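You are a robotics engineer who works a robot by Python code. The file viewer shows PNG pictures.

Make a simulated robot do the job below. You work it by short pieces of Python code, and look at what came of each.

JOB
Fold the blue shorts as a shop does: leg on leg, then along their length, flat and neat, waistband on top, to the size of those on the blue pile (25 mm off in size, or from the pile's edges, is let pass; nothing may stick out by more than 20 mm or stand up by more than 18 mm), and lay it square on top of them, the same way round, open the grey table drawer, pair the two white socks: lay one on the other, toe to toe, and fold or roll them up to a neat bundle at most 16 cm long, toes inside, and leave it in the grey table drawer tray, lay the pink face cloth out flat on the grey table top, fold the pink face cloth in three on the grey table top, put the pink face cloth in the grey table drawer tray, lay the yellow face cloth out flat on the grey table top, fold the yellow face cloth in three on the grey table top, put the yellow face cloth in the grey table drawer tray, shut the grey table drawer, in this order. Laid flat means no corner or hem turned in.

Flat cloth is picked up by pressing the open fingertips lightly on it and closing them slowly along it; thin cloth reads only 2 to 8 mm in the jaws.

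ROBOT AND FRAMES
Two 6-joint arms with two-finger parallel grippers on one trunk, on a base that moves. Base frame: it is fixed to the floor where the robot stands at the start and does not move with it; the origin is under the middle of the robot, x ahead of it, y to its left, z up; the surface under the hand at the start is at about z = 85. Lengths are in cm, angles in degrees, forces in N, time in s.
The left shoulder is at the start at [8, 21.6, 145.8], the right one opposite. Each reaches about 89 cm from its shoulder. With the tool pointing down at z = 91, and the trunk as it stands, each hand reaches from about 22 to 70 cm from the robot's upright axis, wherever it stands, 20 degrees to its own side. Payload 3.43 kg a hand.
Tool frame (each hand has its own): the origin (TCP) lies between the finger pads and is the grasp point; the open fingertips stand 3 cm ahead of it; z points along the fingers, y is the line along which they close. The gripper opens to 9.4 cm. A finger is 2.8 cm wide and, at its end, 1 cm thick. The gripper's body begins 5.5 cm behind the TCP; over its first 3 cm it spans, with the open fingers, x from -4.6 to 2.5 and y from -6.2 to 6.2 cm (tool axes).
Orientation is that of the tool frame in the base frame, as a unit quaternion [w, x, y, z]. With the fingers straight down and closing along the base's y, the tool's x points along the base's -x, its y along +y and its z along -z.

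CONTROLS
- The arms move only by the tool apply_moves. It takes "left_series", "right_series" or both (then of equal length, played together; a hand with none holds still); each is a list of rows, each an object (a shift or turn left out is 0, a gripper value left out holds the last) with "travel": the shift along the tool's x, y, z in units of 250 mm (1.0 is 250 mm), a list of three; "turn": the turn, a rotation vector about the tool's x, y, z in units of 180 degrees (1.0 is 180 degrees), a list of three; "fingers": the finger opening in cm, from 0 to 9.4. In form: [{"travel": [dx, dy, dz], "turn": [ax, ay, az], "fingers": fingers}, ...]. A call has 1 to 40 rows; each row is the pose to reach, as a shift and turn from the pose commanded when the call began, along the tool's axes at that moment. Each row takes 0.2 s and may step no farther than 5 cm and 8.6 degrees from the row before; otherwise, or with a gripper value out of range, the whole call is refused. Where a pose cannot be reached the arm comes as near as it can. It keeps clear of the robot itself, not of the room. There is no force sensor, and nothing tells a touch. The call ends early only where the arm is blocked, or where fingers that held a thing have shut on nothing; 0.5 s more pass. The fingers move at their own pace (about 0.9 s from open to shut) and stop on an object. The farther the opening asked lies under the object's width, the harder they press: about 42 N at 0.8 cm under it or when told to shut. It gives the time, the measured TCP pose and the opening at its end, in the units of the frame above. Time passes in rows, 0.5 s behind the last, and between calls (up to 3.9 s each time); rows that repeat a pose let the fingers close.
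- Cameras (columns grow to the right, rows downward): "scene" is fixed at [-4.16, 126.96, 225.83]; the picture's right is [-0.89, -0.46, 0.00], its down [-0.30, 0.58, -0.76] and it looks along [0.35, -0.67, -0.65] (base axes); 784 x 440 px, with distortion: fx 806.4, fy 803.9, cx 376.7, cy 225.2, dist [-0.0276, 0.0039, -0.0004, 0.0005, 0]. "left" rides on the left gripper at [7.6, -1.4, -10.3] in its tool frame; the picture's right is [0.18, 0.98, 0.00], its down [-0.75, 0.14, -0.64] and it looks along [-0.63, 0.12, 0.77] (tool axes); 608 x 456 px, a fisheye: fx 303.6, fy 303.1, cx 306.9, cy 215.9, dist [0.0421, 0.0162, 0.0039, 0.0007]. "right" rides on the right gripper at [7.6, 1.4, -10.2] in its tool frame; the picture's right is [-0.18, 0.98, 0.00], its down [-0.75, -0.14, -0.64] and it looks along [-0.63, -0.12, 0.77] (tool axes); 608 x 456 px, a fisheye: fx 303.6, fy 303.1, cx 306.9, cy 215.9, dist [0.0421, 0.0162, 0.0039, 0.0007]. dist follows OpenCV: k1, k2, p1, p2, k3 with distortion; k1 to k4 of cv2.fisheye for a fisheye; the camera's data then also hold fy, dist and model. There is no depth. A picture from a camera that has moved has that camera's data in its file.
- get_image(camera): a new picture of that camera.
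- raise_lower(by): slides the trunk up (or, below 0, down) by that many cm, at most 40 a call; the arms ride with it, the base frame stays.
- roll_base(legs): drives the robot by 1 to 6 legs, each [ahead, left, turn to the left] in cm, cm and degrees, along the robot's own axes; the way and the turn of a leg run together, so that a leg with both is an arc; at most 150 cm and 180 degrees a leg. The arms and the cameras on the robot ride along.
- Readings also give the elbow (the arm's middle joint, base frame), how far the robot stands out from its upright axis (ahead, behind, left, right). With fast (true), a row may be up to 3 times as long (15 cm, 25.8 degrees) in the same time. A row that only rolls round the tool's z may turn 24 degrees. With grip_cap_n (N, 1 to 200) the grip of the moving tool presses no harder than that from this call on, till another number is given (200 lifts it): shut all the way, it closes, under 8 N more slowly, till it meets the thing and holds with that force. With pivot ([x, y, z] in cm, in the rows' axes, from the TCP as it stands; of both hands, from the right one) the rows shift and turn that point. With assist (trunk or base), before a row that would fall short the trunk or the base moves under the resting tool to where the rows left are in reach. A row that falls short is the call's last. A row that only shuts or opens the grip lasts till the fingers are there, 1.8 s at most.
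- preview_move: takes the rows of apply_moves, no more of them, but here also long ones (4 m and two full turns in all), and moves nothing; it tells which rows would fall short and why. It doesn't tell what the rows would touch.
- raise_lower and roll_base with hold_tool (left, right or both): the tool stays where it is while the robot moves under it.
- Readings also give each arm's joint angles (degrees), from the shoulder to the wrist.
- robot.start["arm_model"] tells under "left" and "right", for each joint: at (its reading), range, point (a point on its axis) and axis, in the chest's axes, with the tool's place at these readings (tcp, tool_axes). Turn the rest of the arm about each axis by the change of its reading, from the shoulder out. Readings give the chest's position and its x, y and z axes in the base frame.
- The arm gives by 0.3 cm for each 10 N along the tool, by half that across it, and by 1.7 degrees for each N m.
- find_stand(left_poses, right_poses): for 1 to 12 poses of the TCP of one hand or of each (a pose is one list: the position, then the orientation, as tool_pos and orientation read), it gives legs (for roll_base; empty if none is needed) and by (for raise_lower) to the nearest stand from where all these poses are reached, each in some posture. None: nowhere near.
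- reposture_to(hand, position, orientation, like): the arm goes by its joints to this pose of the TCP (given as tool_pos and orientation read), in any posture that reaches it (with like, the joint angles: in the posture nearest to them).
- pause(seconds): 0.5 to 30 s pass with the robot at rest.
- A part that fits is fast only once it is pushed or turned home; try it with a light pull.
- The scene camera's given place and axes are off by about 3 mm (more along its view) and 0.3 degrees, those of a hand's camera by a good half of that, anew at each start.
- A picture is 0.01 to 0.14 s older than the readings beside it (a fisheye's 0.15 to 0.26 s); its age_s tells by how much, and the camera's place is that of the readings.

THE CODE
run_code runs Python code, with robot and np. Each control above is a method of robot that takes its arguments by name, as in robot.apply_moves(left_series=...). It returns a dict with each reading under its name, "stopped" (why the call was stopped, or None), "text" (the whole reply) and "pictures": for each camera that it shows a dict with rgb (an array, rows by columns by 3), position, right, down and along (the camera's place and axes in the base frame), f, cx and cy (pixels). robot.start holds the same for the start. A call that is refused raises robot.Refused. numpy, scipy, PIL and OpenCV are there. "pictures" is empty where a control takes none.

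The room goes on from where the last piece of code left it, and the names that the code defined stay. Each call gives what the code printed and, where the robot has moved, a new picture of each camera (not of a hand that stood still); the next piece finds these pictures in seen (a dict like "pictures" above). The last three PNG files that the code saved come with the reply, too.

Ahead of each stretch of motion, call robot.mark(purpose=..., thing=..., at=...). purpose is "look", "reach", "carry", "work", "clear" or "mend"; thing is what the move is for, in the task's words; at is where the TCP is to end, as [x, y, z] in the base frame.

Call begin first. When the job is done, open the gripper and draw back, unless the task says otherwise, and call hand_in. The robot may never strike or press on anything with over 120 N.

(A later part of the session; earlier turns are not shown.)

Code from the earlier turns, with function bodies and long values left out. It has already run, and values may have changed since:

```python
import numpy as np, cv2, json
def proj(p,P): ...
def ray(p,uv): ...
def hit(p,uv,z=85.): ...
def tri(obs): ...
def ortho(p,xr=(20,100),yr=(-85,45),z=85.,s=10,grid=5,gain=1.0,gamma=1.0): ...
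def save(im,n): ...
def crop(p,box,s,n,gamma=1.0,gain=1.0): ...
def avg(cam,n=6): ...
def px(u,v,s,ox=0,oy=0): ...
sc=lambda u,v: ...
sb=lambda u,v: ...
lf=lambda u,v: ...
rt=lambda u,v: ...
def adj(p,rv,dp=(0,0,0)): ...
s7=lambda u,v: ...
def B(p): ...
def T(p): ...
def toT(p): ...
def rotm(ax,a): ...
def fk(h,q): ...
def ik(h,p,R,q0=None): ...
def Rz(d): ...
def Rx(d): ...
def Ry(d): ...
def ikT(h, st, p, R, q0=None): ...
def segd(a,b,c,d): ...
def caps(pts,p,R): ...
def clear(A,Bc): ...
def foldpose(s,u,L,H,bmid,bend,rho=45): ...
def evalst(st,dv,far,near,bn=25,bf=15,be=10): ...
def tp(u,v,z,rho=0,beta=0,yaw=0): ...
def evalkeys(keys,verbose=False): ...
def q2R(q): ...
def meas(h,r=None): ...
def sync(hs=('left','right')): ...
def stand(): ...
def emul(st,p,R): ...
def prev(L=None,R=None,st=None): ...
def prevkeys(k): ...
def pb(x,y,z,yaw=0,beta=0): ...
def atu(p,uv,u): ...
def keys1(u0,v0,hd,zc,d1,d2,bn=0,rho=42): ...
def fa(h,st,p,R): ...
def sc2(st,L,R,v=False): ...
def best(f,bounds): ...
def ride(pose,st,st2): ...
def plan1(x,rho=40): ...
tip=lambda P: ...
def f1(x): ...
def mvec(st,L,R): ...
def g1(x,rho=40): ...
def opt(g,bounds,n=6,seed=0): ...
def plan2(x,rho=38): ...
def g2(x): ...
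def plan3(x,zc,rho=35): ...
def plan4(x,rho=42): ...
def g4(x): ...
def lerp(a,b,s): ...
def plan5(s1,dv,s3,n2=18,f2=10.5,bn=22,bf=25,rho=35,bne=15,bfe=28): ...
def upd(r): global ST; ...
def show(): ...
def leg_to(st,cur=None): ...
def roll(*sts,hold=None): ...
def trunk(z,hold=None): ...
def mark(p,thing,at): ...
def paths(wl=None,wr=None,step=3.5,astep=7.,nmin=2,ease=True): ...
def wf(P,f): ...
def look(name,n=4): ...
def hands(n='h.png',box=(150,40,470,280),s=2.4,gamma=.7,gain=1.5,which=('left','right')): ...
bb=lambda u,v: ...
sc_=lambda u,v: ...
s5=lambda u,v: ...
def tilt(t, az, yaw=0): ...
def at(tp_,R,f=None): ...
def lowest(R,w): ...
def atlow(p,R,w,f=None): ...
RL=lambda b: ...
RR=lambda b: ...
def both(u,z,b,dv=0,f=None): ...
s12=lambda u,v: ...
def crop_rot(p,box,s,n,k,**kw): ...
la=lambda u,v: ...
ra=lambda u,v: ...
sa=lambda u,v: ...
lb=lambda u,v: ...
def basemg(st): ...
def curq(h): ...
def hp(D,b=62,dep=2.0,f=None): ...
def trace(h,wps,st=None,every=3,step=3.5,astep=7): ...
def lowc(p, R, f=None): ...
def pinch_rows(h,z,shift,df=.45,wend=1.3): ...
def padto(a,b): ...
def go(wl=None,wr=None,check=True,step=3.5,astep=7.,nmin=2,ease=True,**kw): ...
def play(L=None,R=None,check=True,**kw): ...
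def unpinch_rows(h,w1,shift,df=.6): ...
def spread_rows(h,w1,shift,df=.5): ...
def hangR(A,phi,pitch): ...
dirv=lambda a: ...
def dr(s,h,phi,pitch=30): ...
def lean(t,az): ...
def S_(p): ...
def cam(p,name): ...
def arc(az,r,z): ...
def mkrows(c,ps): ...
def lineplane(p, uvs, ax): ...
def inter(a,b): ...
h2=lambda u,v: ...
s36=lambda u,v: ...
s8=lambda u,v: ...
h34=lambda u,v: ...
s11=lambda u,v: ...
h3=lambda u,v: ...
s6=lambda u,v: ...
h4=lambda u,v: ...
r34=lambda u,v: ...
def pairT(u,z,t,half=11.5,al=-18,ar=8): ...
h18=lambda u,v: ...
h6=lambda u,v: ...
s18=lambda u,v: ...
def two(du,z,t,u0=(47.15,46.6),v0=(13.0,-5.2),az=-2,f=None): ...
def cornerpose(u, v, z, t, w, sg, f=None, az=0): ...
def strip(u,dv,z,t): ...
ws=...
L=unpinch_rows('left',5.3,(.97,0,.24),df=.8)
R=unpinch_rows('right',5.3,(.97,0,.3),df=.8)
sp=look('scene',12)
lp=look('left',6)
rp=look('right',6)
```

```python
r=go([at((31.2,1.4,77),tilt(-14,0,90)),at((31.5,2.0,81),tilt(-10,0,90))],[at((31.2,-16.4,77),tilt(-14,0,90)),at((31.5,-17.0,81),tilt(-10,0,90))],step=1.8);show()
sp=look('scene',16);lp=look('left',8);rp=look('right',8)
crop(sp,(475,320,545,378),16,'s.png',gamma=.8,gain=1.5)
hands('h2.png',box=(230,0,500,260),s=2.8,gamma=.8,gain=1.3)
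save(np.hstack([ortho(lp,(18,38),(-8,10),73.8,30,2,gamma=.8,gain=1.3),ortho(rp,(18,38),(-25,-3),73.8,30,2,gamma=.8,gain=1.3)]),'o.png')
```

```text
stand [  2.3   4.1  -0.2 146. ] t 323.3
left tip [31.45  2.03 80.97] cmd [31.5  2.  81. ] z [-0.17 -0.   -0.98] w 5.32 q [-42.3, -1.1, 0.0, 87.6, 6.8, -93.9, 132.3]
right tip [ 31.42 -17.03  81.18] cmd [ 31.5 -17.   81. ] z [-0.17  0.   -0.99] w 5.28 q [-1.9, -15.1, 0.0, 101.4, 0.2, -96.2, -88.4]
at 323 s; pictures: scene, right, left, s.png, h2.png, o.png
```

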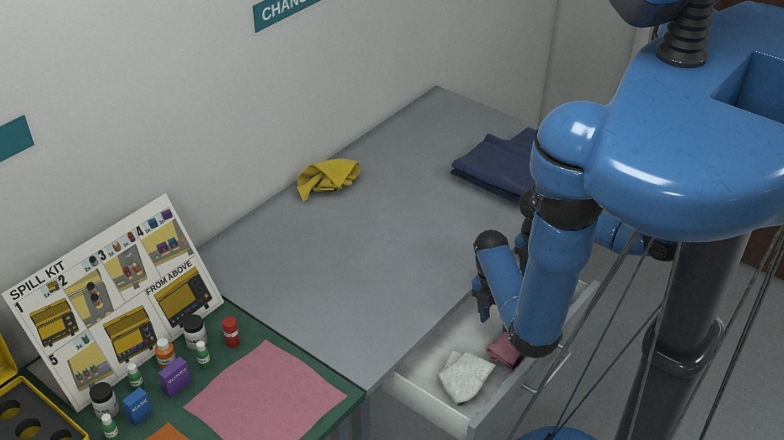

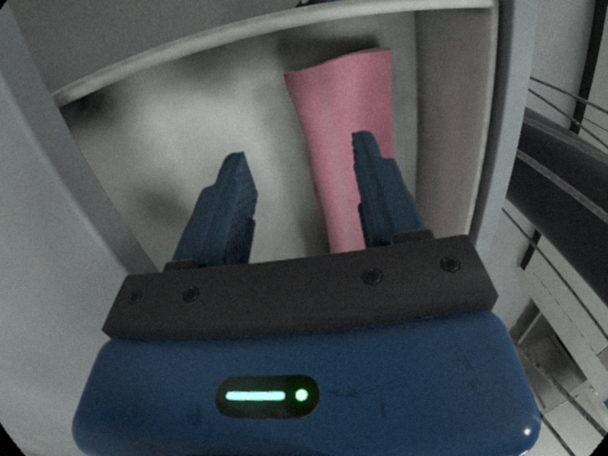

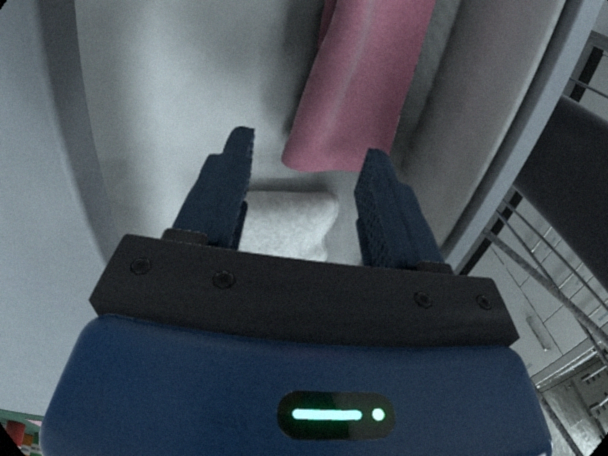

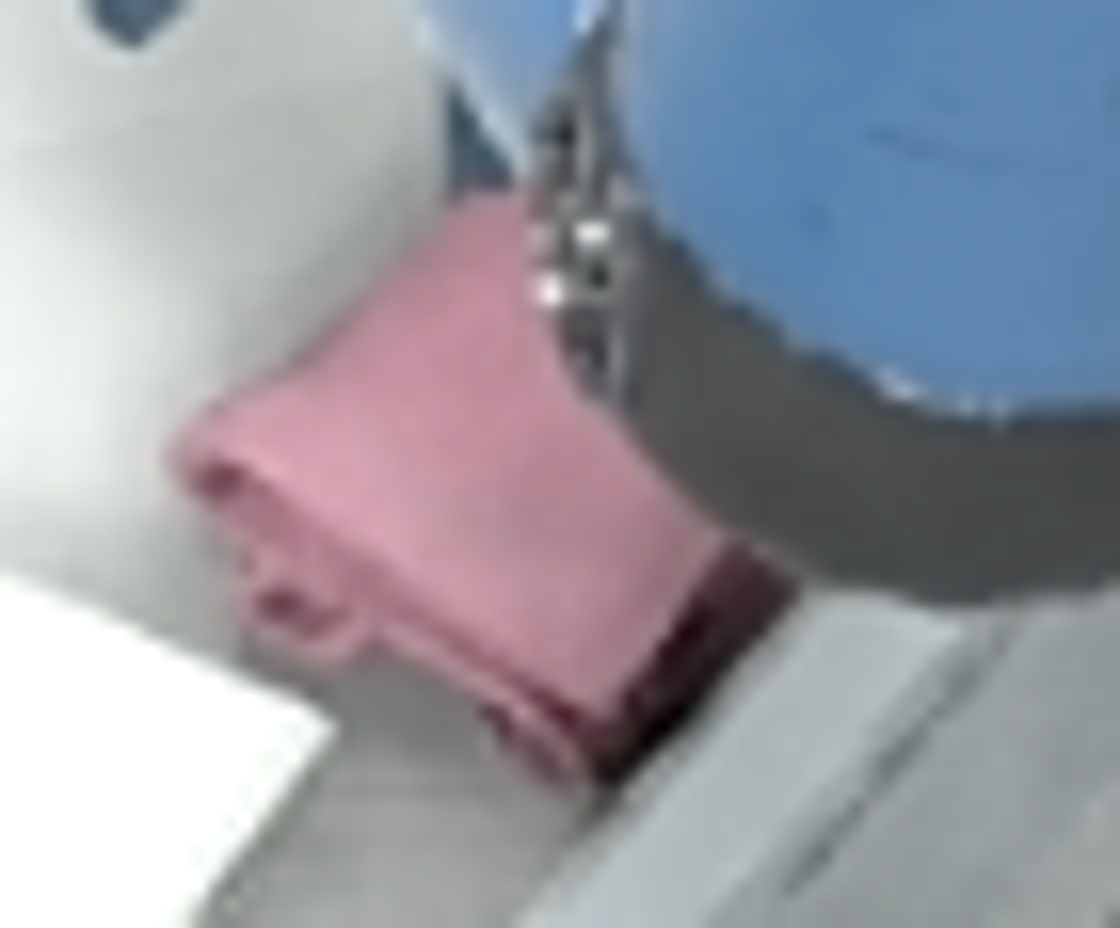

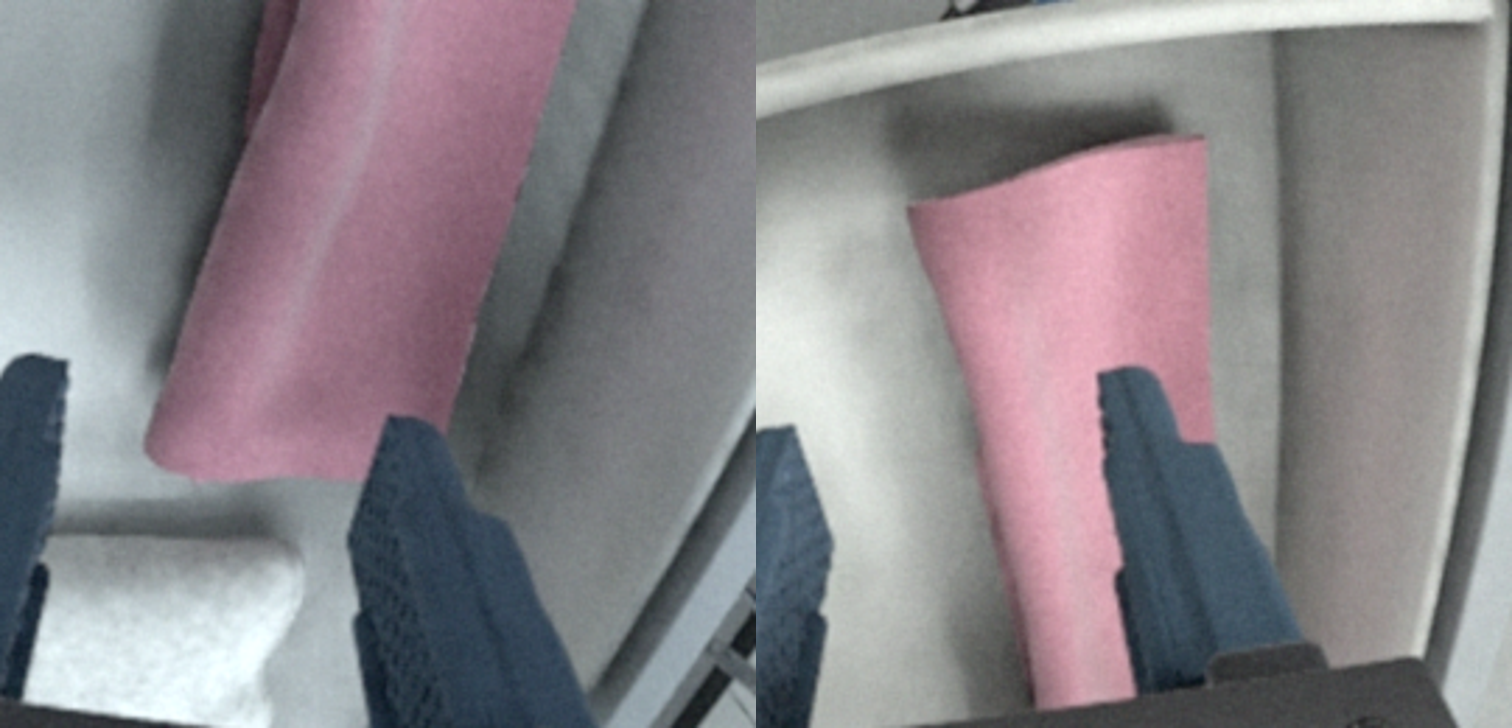

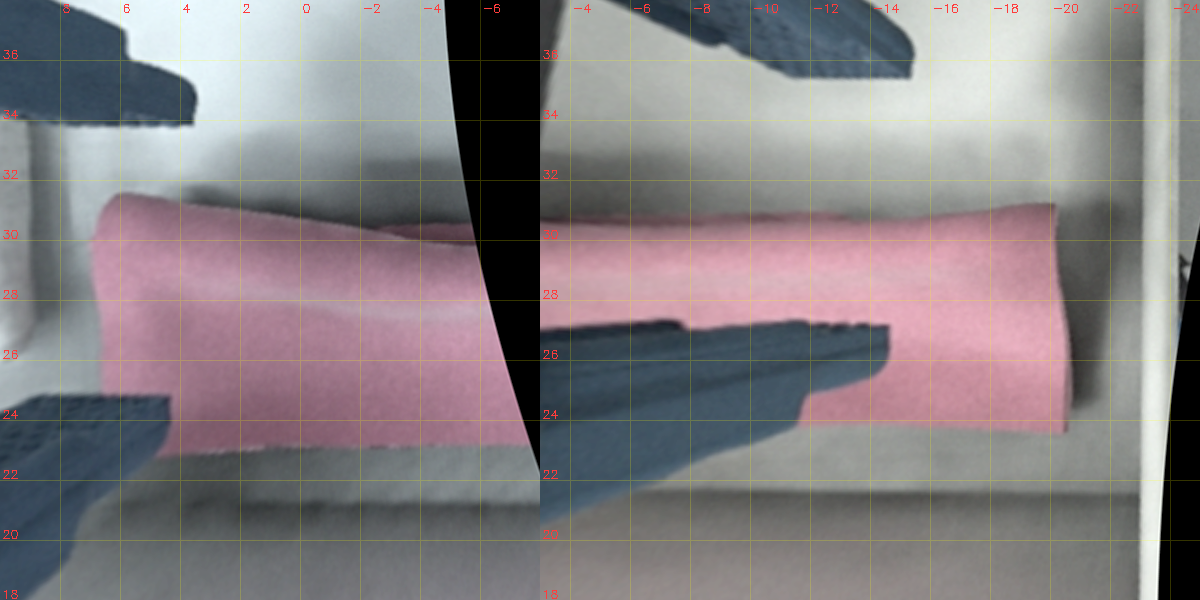

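```python
def vsec(p,v,ur,zr,s,gamma=.8,gain=1.5):
    us=np.arange(ur[1],ur[0],-1/s);zs=np.arange(zr[1],zr[0],-1/s);U,Z=np.meshgrid(us,zs)
    uv=proj(p,np.stack([U,np.full_like(U,v),Z],-1)).astype(np.float32)
    im=cv2.remap(np.ascontiguousarray(p['rgb']).astype(np.float32),uv[...,0],uv[...,1],cv2.INTER_LANCZOS4)
    im=(np.clip((np.clip(im,0,255)/255.)**gamma*gain,0,1)*255).astype(np.uint8).copy()
    for u in range(int(np.ceil(ur[0])),int(ur[1])+1):
        c=int((ur[1]-u)*s);cv2.line(im,(c,0),(c,8),(255,255,0),1);cv2.putText(im,str(u),(c+2,20),0,.45,(255,255,0),1)
    for z in range(int(np.ceil(zr[0])),int(zr[1])+1):
        r_=int((zr[1]-z)*s);cv2.line(im,(0,r_),(8,r_),(255,255,0),1);cv2.putText(im,str(z),(10,r_+4),0,.45,(255,255,0),1)
    return im
sp=look('scene',40)
q=dict(sp);g=sp['rgb'].astype(np.float32);q['rgb']=g+1.2*(g-cv2.GaussianBlur(g,(0,0),1.0))
save(vsec(q,6.1,(20,34),(71,80),80),'s.png')
s16=lambda u,v:px(u,v,16,475,320);h28=lambda u,v:px(u,v,2.8,230,0)
print(tri([(sp,s16(170,455)),(lp,h28(148,450))]))
```

```text
(array([31.61,  5.52, 74.74]), [array([-0.1,  0. ]), array([ 0.2, -0. ])])
at 323 s; pictures: s.png
```

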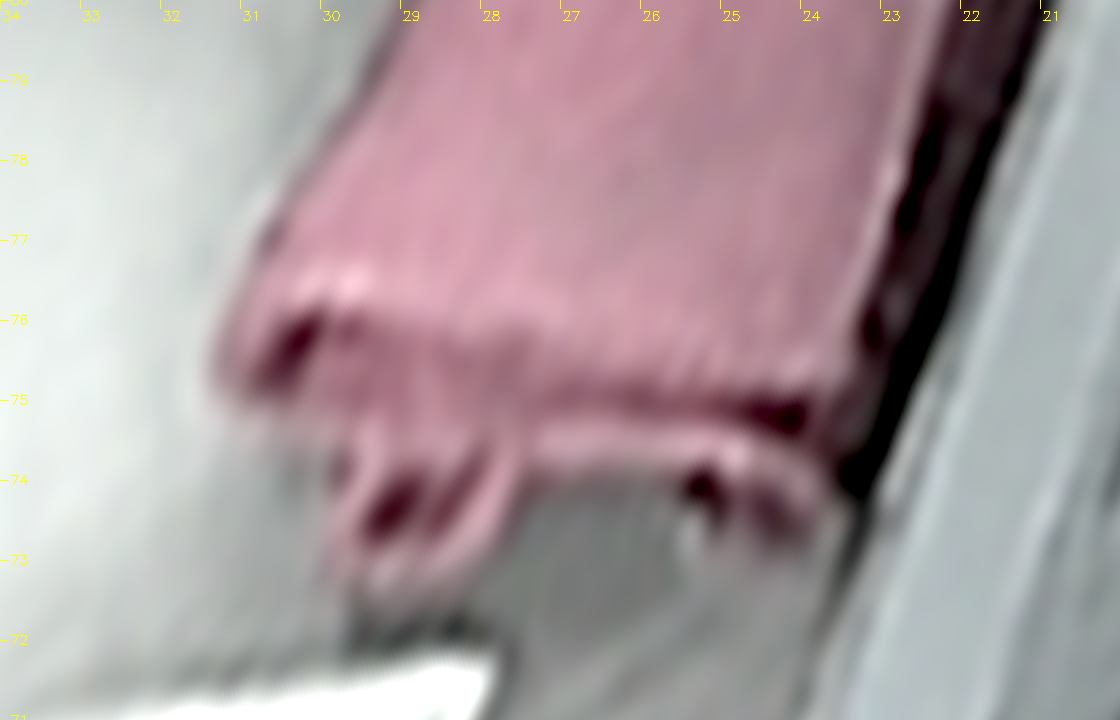

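```python
Rq=tilt(-4,0,90)
wl=[at((29.5,-1.5,80.3),tilt(-7,0,90),3.0),at((27.8,-5.5,77.8),Rq,1.6)]
wr=[at((32,-19.5,83.5),tilt(-8,0,90)),at((33,-23.5,85),tilt(-6,0,90))]
L,R=paths(wl,wr,1.6,5)
P_=[at((u_,-5.5,z_),Rq) for u_,z_ in((27.9,77.0),(28.2,76.3),(28.6,75.6),(29.0,75.0),(29.4,74.5),(29.6,74.1),(29.7,73.9),(29.7,73.9))]
print(prev(L+P_,R+[R[-1]]*len(P_)),min(sc2(stand(),a[:2],b[:2]) for a,b in zip(L+P_,R+[R[-1]]*len(P_))))
mark('mend','the pink face cloth',(29.9,-5.5,76.9))
r=play(L+P_,R+[R[-1]]*len(P_));show()
sp=look('scene',16);lp=look('left',6);rp=look('right',6)
hands('h2.png',box=(200,0,500,260),s=2.5,gamma=.8,gain=1.3)
save(np.hstack([ortho(lp,(18,38),(-12,10),74,28,2,gamma=.8,gain=1.3),ortho(rp,(18,38),(-25,-1),74,28,2,gamma=.8,gain=1.3)]),'o.png')
```

```text
left hand would fall short: row 7, 8, 9 (row 7: the arm would meet the robot's body; short by 0.7 cm and 0.0 degrees; another posture of the arm reaches the last pose; with assist the robot looks for a place from which the rows are in reach) -4.309512146132533
Traceback (most recent call last):
  File "code144", line 8, in <module>
    r=play(L+P_,R+[R[-1]]*len(P_));show()
  File "code74", line 6, in play
    if 'every row is in reach' not in t: raise RuntimeError(t)
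                                         ^^^^^^^^^^^^^^^^^^^^^
RuntimeError: left hand would fall short: row 7, 8, 9 (row 7: the arm would meet the robot's body; short by 0.7 cm and 0.0 degrees; another posture of the arm reaches the last pose; with assist the robot looks for a place from which the rows are in reach)
at 323 s; pictures: scene
```

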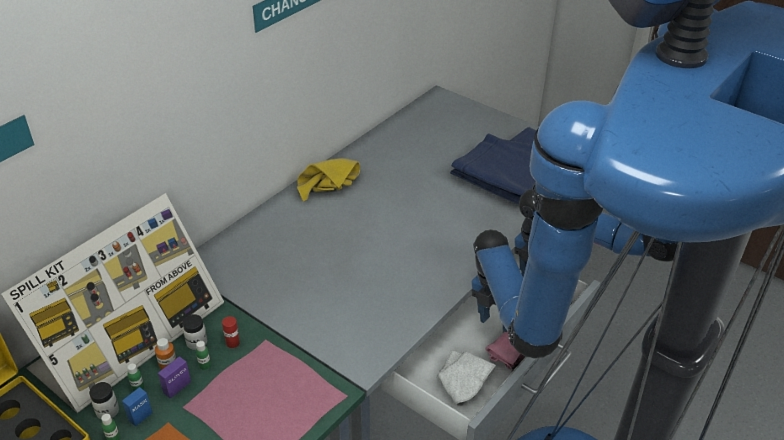

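```python
wr=[at((29.5,-12.5,80.3),tilt(-7,0,90),3.0),at((27.8,-7.5,77.8),Rq,1.6)]
wl=[at((32,7,82.5),tilt(-9,0,90)),at((33,12,84),tilt(-8,0,90))]
L,R=paths(wl,wr,1.8,5)
P_=[at((u_,-7.5,z_),Rq) for u_,z_ in((27.9,77.0),(28.2,76.3),(28.6,75.6),(29.0,75.0),(29.4,74.5),(29.6,74.1),(29.7,73.85),(29.7,73.85))]
LL,RR_=L+[L[-1]]*len(P_),R+P_
print(prev(LL,RR_),min(sc2(stand(),a[:2],b[:2]) for a,b in zip(LL,RR_)))
mark('mend','the pink face cloth',(29.9,-7.5,76.9))
r=play(LL,RR_);show()
sp=look('scene',16);lp=look('left',6);rp=look('right',6)
hands('h2.png',box=(200,0,500,260),s=2.5,gamma=.8,gain=1.3)
save(np.hstack([ortho(lp,(18,38),(-8,12),74,28,2,gamma=.8,gain=1.3),ortho(rp,(18,38),(-23,-1),74,28,2,gamma=.8,gain=1.3)]),'o.png')
crop(sp,(470,290,580,385),10,'s.png',gamma=.8,gain=1.4)
```

```text
every row is in reach 5.292475459243715
stand [  2.3   4.1  -0.2 146. ] t 326.7
left tip [32.95 12.05 83.94] cmd [33. 12. 84.] z [-0.14  0.   -0.99] w 5.32 q [-26.8, -9.9, 0.0, 102.1, 3.6, -99.2, 117.2]
right tip [29.58 -7.53 74.22] cmd [29.7  -7.5  73.85] z [-0.07 -0.   -1.  ] w 1.54 q [-25.9, -14.9, 0.0, 88.7, 1.7, -77.6, -65.0]
at 327 s; pictures: scene, right, left, h2.png, o.png, s.png
```

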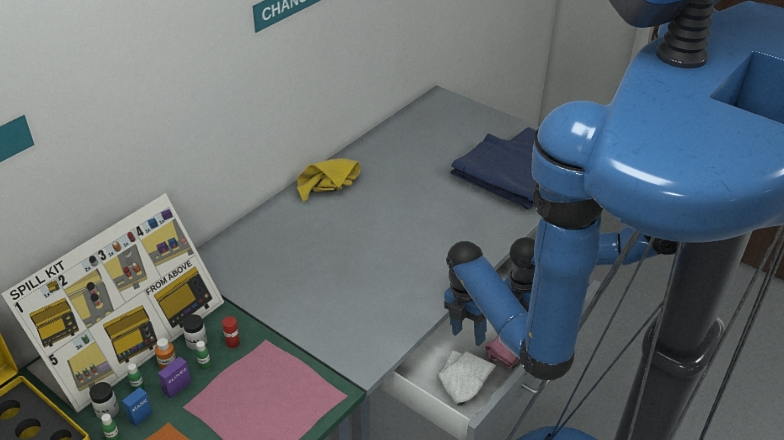

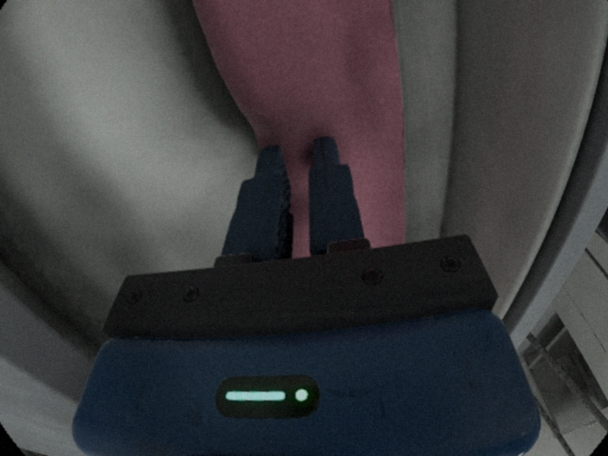

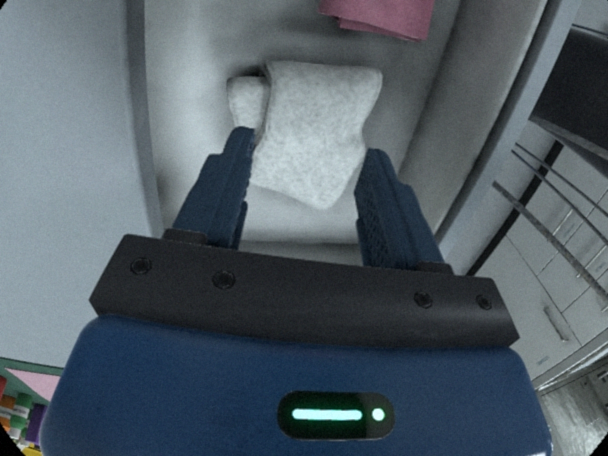

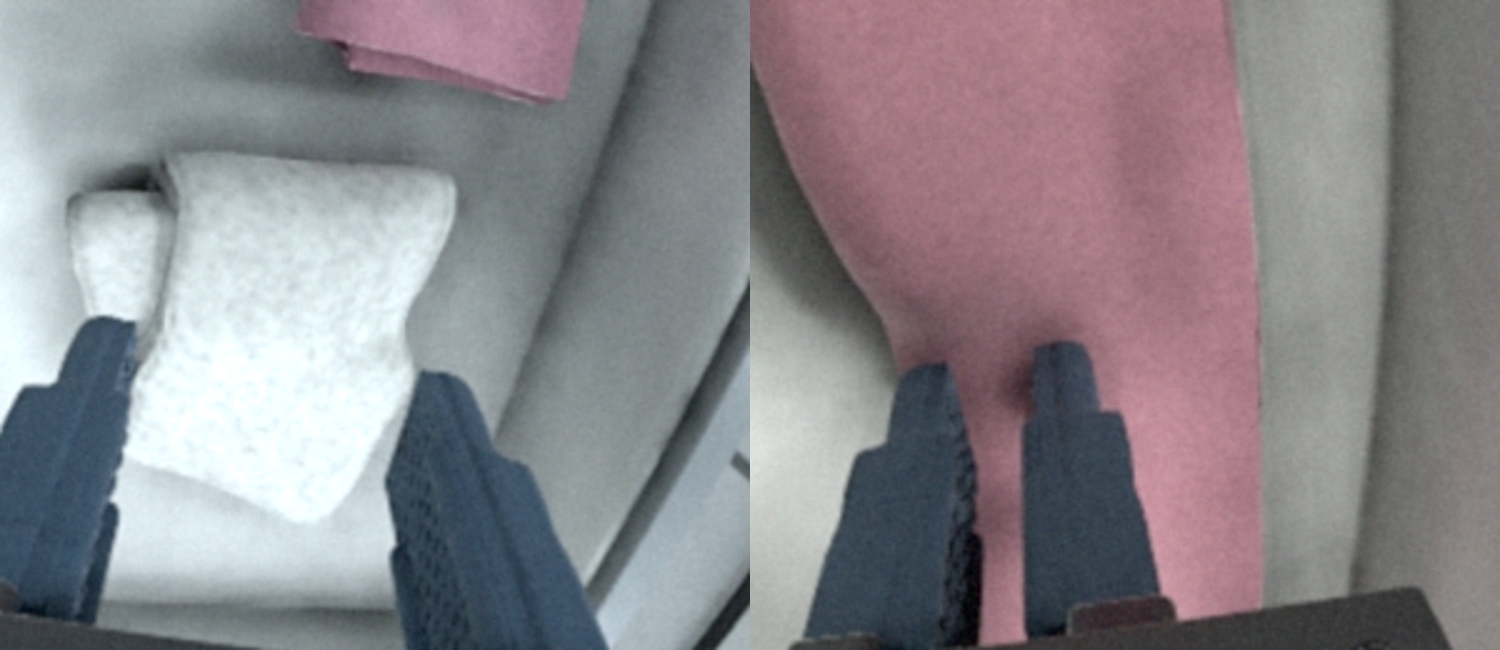

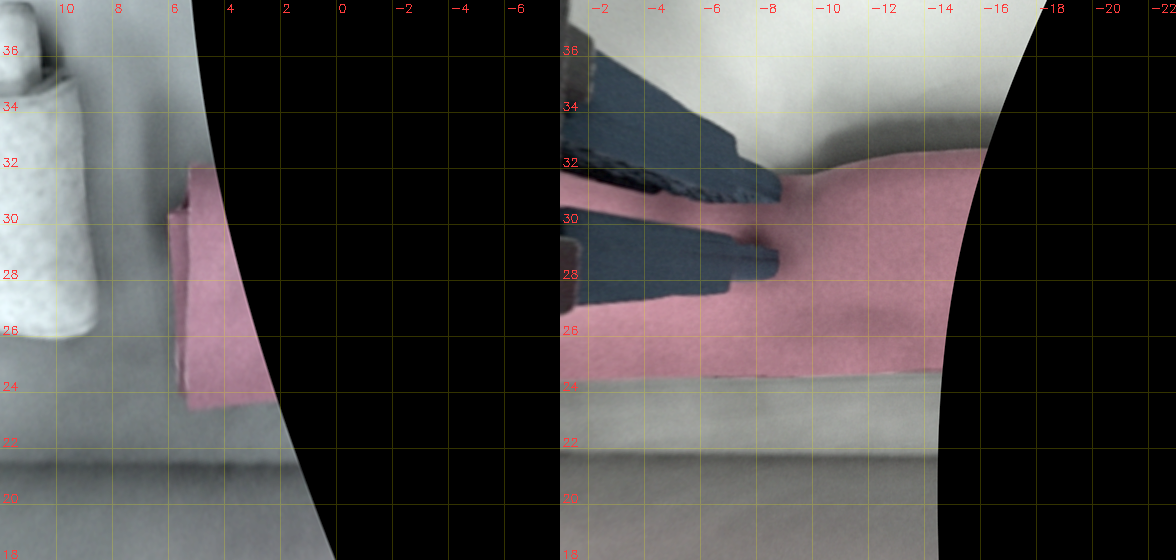

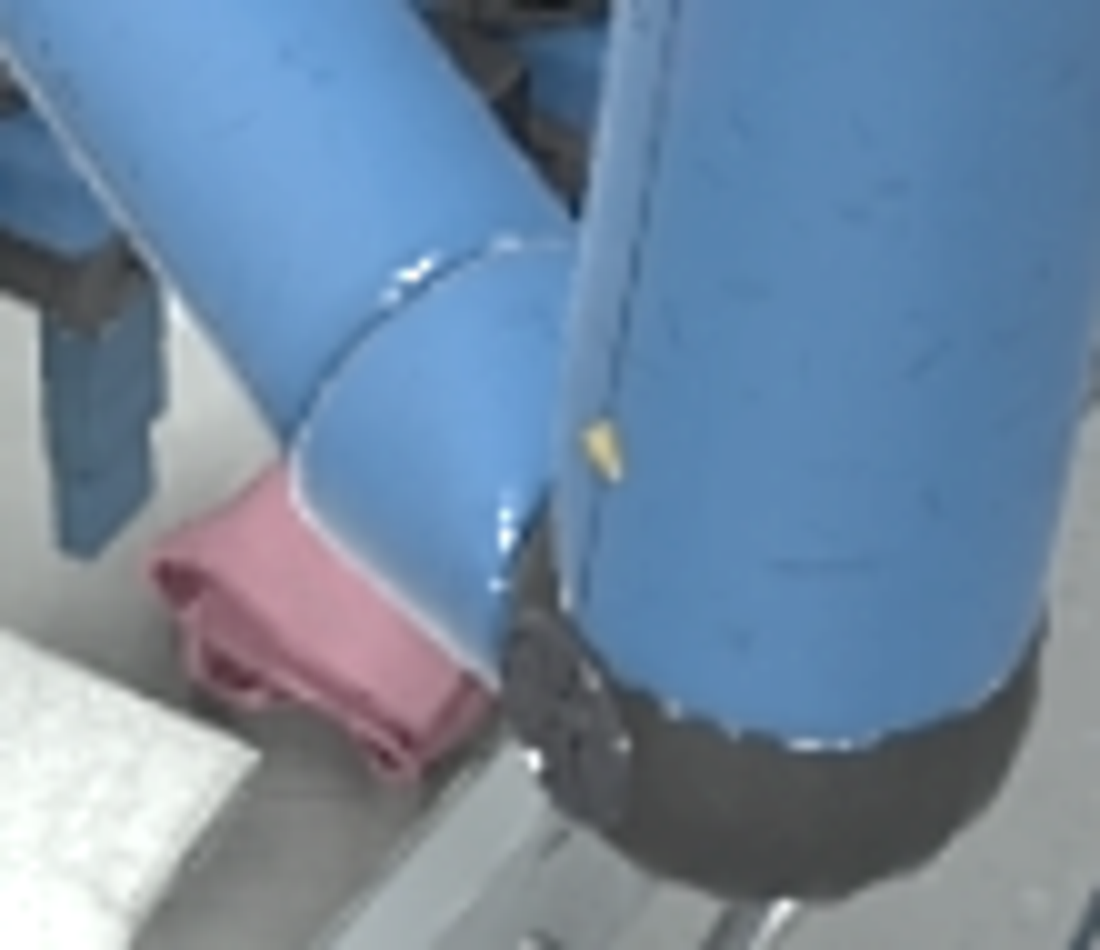

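```python
r=go(None,[at((29.9,-7.7,76.5),Rq),at((31.5,-9.5,82),tilt(-10,0,90),5.0)],step=1.8);show()
sp=look('scene',24);rp=look('right',8)
crop(rp,(200,0,500,260),4,'h2.png',gamma=.8,gain=1.3)
save(ortho(rp,(18,38),(-23,8),74,36,2,gamma=.8,gain=1.3),'o.png')
q=dict(sp);g=sp['rgb'].astype(np.float32);q['rgb']=g+1.2*(g-cv2.GaussianBlur(g,(0,0),1.0))
save(vsec(q,5.8,(20,35),(71,80),70),'s.png')
```

```text
stand [  2.3   4.1  -0.2 146. ] t 328.3
left tip [33.   12.04 83.94] cmd [33. 12. 84.] z [-0.14  0.   -0.99] w 5.32 q [-26.8, -9.9, 0.0, 102.1, 3.6, -99.2, 117.3]
right tip [31.47 -9.62 82.2 ] cmd [31.5 -9.5 82. ] z [-0.17  0.   -0.99] w 4.96 q [-17.8, -13.5, 0.0, 101.9, 3.1, -97.8, -72.4]
at 328 s; pictures: scene, right, h2.png, o.png, s.png
```

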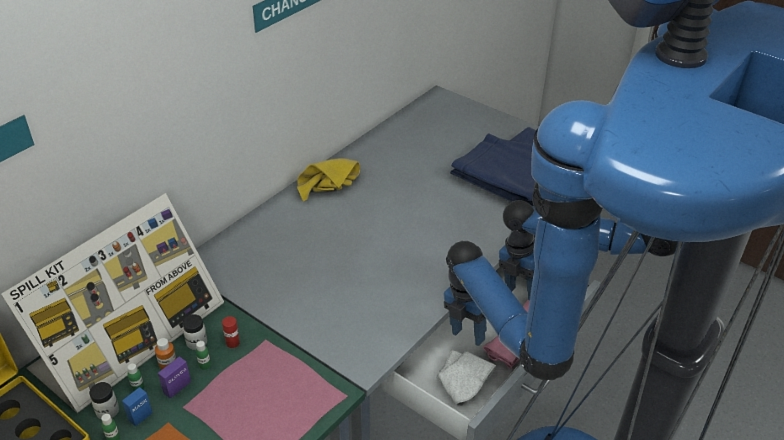

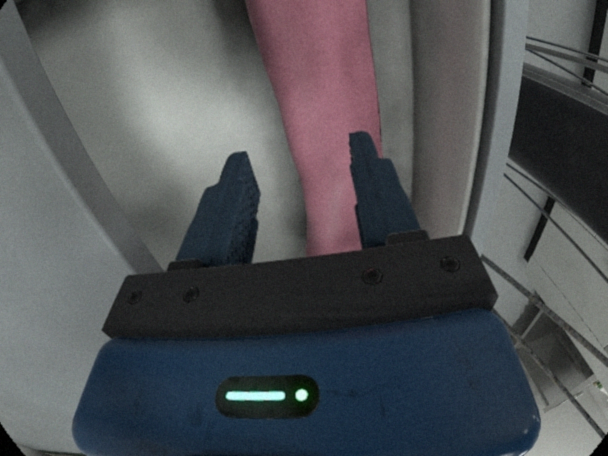

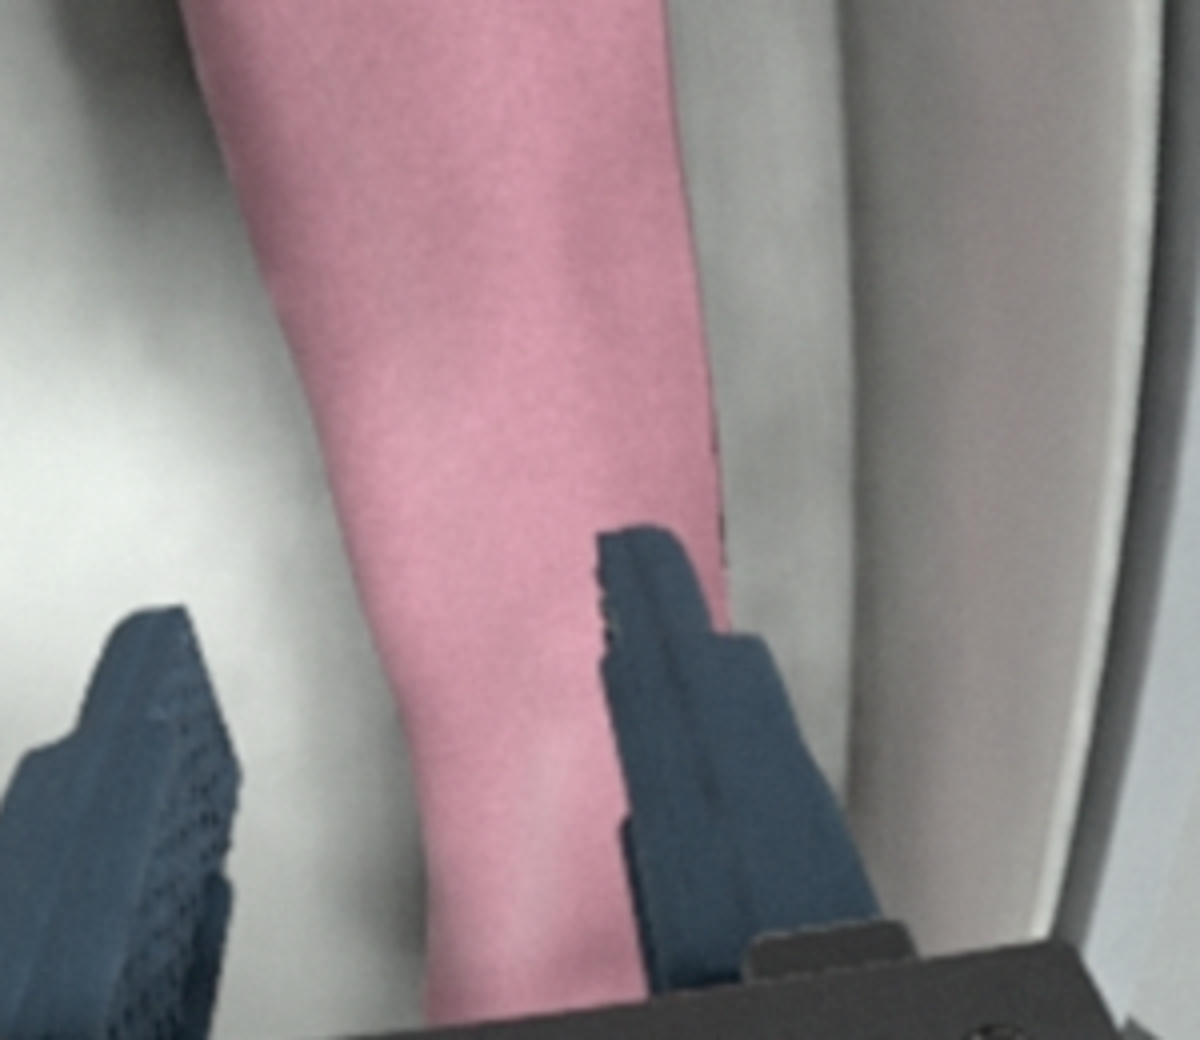

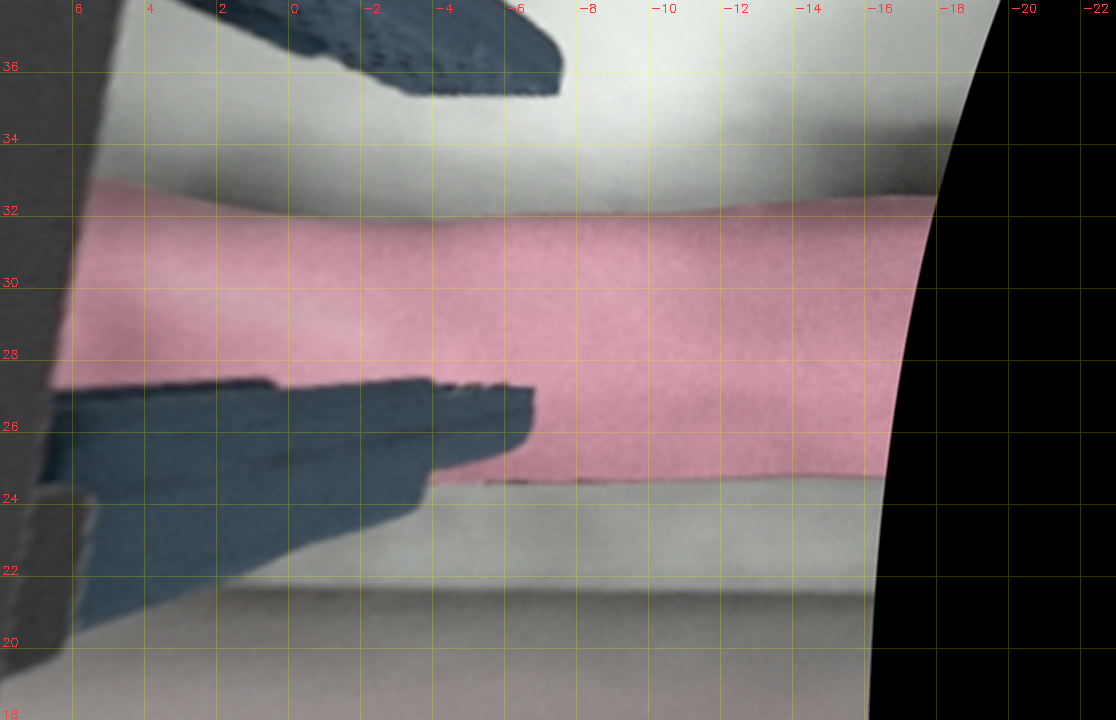

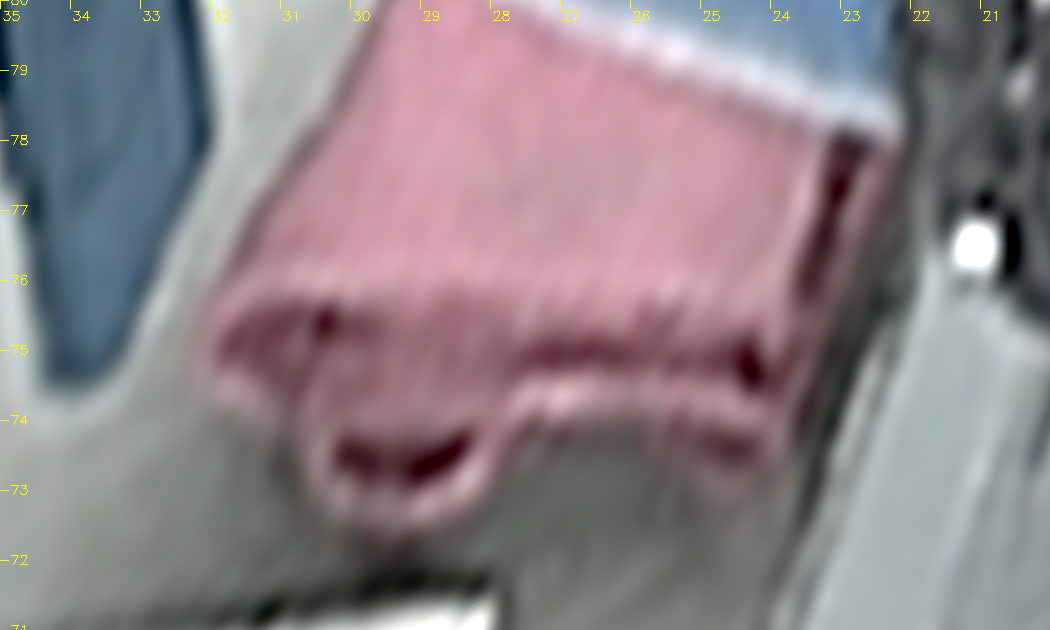

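```python
Rq=tilt(-3,0,90)
wl=[at((30.5,6,80.5),tilt(-6,0,90),3.2),at((28.4,2.2,77.0),Rq,1.6)]
wr=[at((30,-14.5,80.2),tilt(-6,0,90),3.2),at((28.4,-16.8,76.8),Rq,1.6)]
L,R=paths(wl,wr,2.0,5)
seq=((28.4,76.0),(28.5,75.3),(28.9,74.95),(29.5,74.75),(30.1,74.65),(30.6,74.55),(30.8,74.2),(30.8,73.8),(30.8,73.8))
LL=L+[at((u_,2.2,z_+.1),Rq) for u_,z_ in seq];RR_=R+[at((u_,-16.8,z_-.1),Rq) for u_,z_ in seq]
print(prev(LL,RR_),min(sc2(stand(),a[:2],b[:2]) for a,b in zip(LL,RR_)))
mark('mend','the pink face cloth',(31,2.2,76.9))
r=play(LL,RR_);show()
hands('h1.png',box=(200,0,500,260),s=2.5,gamma=.8,gain=1.3)
r=go([at((31,2.2,76.5),Rq),at((32,3.5,81.5),tilt(-8,0,90),5.0)],[at((31,-16.8,76.5),Rq),at((32,-17.5,81.5),tilt(-8,0,90),5.0)],step=1.8);show()
sp=look('scene',24);rp=look('right',6);lp=look('left',6)
save(np.hstack([ortho(lp,(20,38),(-6,10),74.4,34,2,gamma=.8,gain=1.3),ortho(rp,(20,38),(-24,-2),74.4,34,2,gamma=.8,gain=1.3)]),'o.png')
q=dict(sp);g=sp['rgb'].astype(np.float32);q['rgb']=g+1.2*(g-cv2.GaussianBlur(g,(0,0),1.0))
save(vsec(q,5.6,(20,36),(71,80),70),'s.png')
```

```text
every row is in reach 3.6063324450306027
stand [  2.3   4.1  -0.2 146. ] t 331.7
left tip [30.82  2.17 73.98] cmd [30.8  2.2 73.9] z [-0.05 -0.   -1.  ] w 1.6 q [-46.2, -2.2, 0.0, 76.3, 2.4, -76.0, 136.0]
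right tip [ 30.72 -16.82  73.97] cmd [ 30.8 -16.8  73.7] z [-0.05  0.   -1.  ] w 1.56 q [-2.7, -17.1, 0.0, 90.0, 0.2, -76.1, -87.7]
stand [  2.3   4.1  -0.2 146. ] t 333.4
left tip [31.97  3.56 81.48] cmd [32.   3.5 81.5] z [-0.14 -0.   -0.99] w 5.02 q [-40.6, -3.3, 0.0, 91.2, 5.3, -93.8, 130.8]
right tip [ 31.97 -17.55  81.66] cmd [ 32.  -17.5  81.5] z [-0.14  0.   -0.99] w 4.96 q [-0.7, -15.7, 0.0, 103.0, 0.1, -95.2, -89.7]
at 333 s; pictures: scene, right, left, h1.png, o.png, s.png
```

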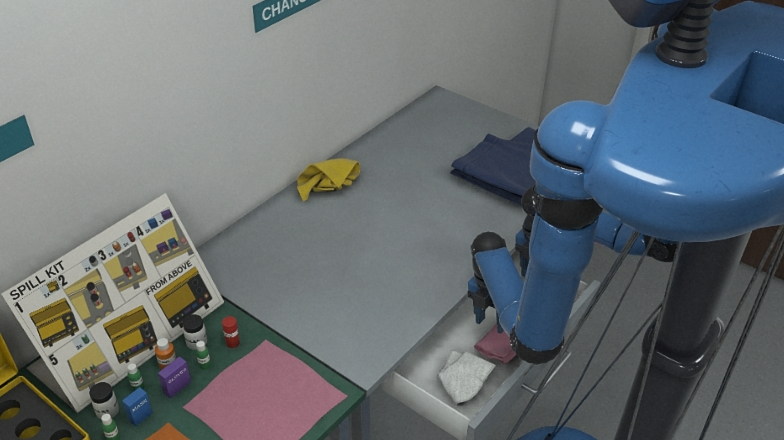

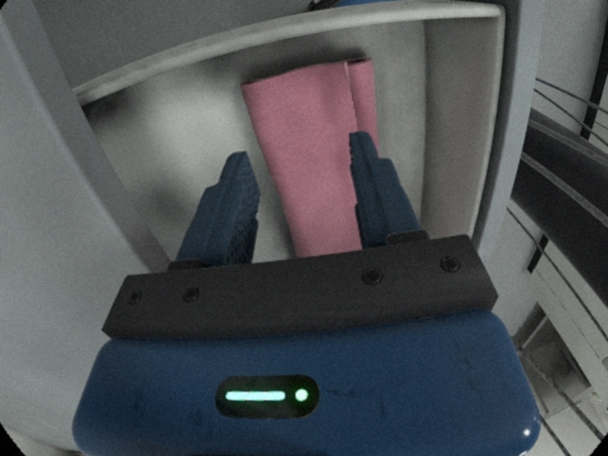

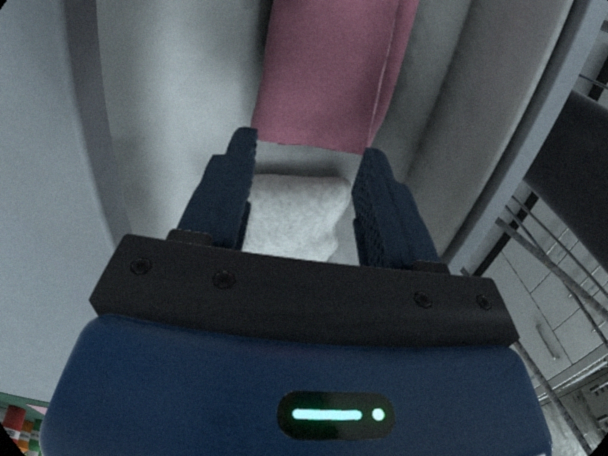

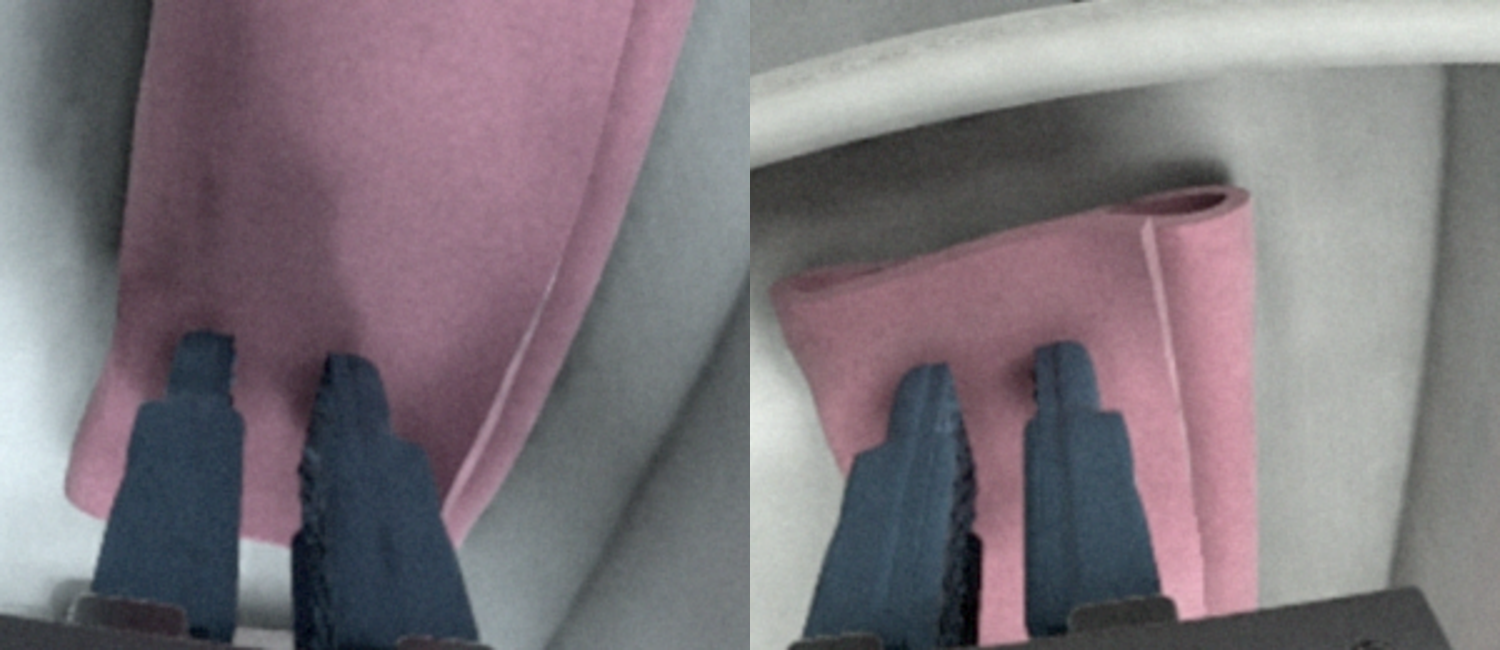

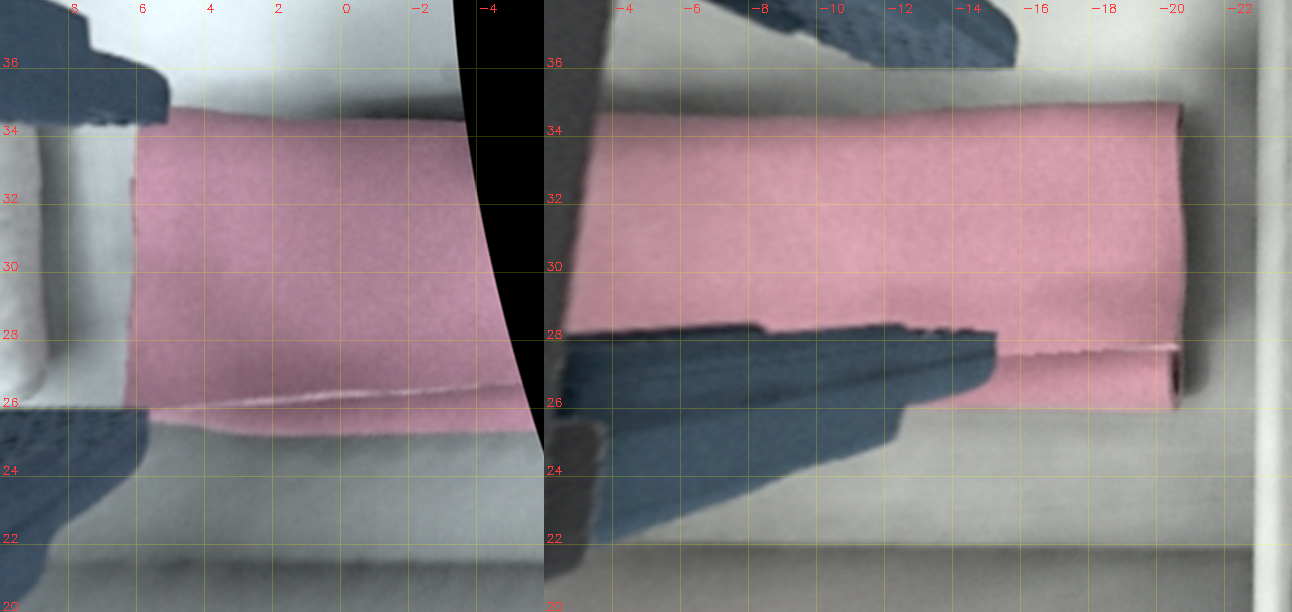

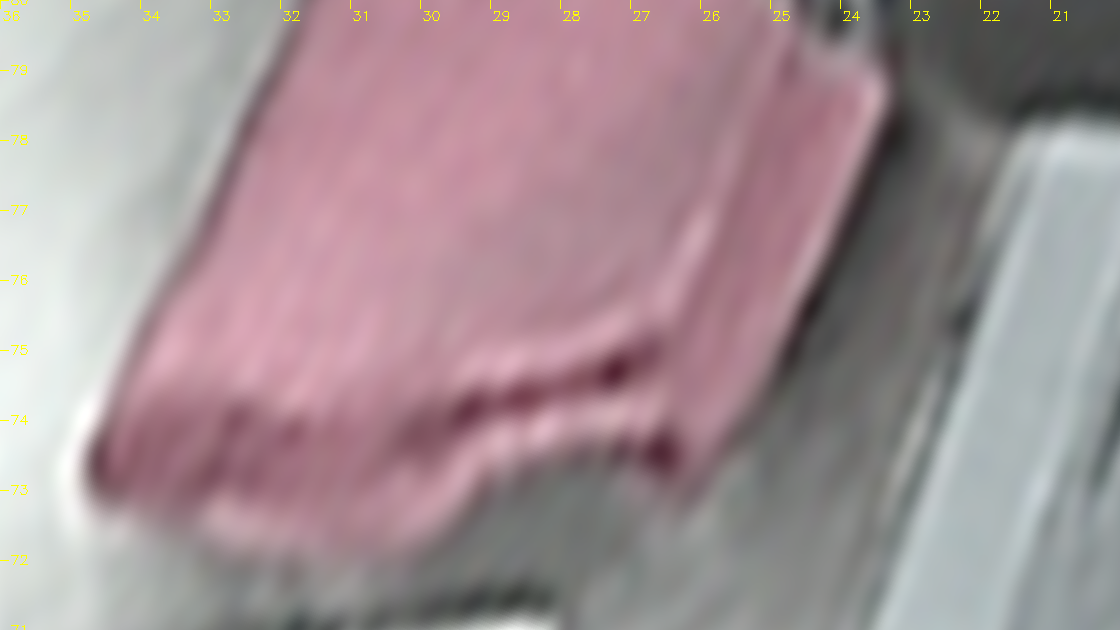

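```python
wl=[at((33,4.5,88),tilt(0,0,90)),at((44,7,95),tilt(22,-12,90)),at((62,8,99),tilt(50,-25,90),4.0)]
wr=[at((33,-17.5,88),tilt(0,0,90)),at((45,-16.5,95),tilt(24,0,90)),at((68,-14,99),tilt(55,-3,90),4.0)]
L,R=paths(wl,wr,3.6,7);print(len(L),prev(L,R),min(sc2(stand(),a[:2],b[:2]) for a,b in zip(L,R)))
mark('reach','the yellow face cloth',(65.5,-14,100.7))
r=play(L,R)
r=trunk(130,hold='both');show()
sp=look('scene',16);rp=look('right',8);lp=look('left',8)
crop(sp,(285,145,370,210),12,'s.png',gamma=.9,gain=1.1)
for p_,n in((lp,'l.png'),(rp,'r.png')):
    c=proj(p_,np.array([95,-11,88.]));print(c)
    crop(p_,(int(c[0])-80,max(0,int(c[1])-100),int(c[0])+80,max(0,int(c[1])-100)+200),5,n,gamma=.9,gain=1.2)
```

```text
14 every row is in reach 8.325920426201517
stand [  2.3   4.1  -0.2 130.1] t 339.9
left tip [61.96  8.   99.1 ] cmd [61.96  8.   99.1 ] z [ 0.7  -0.33 -0.64] w 4.12 q [-15.0, 11.7, 0.0, 121.1, 7.6, -83.2, 82.9]
right tip [ 68.03 -14.01  99.1 ] cmd [ 68.03 -14.01  99.1 ] z [ 0.82 -0.04 -0.58] w 4.16 q [-7.2, 13.6, 0.0, 115.1, -8.4, -74.5, -82.1]
[207.82  15.81]
[267.34  98.54]
at 340 s; pictures: scene, right, left, s.png, l.png, r.png
```

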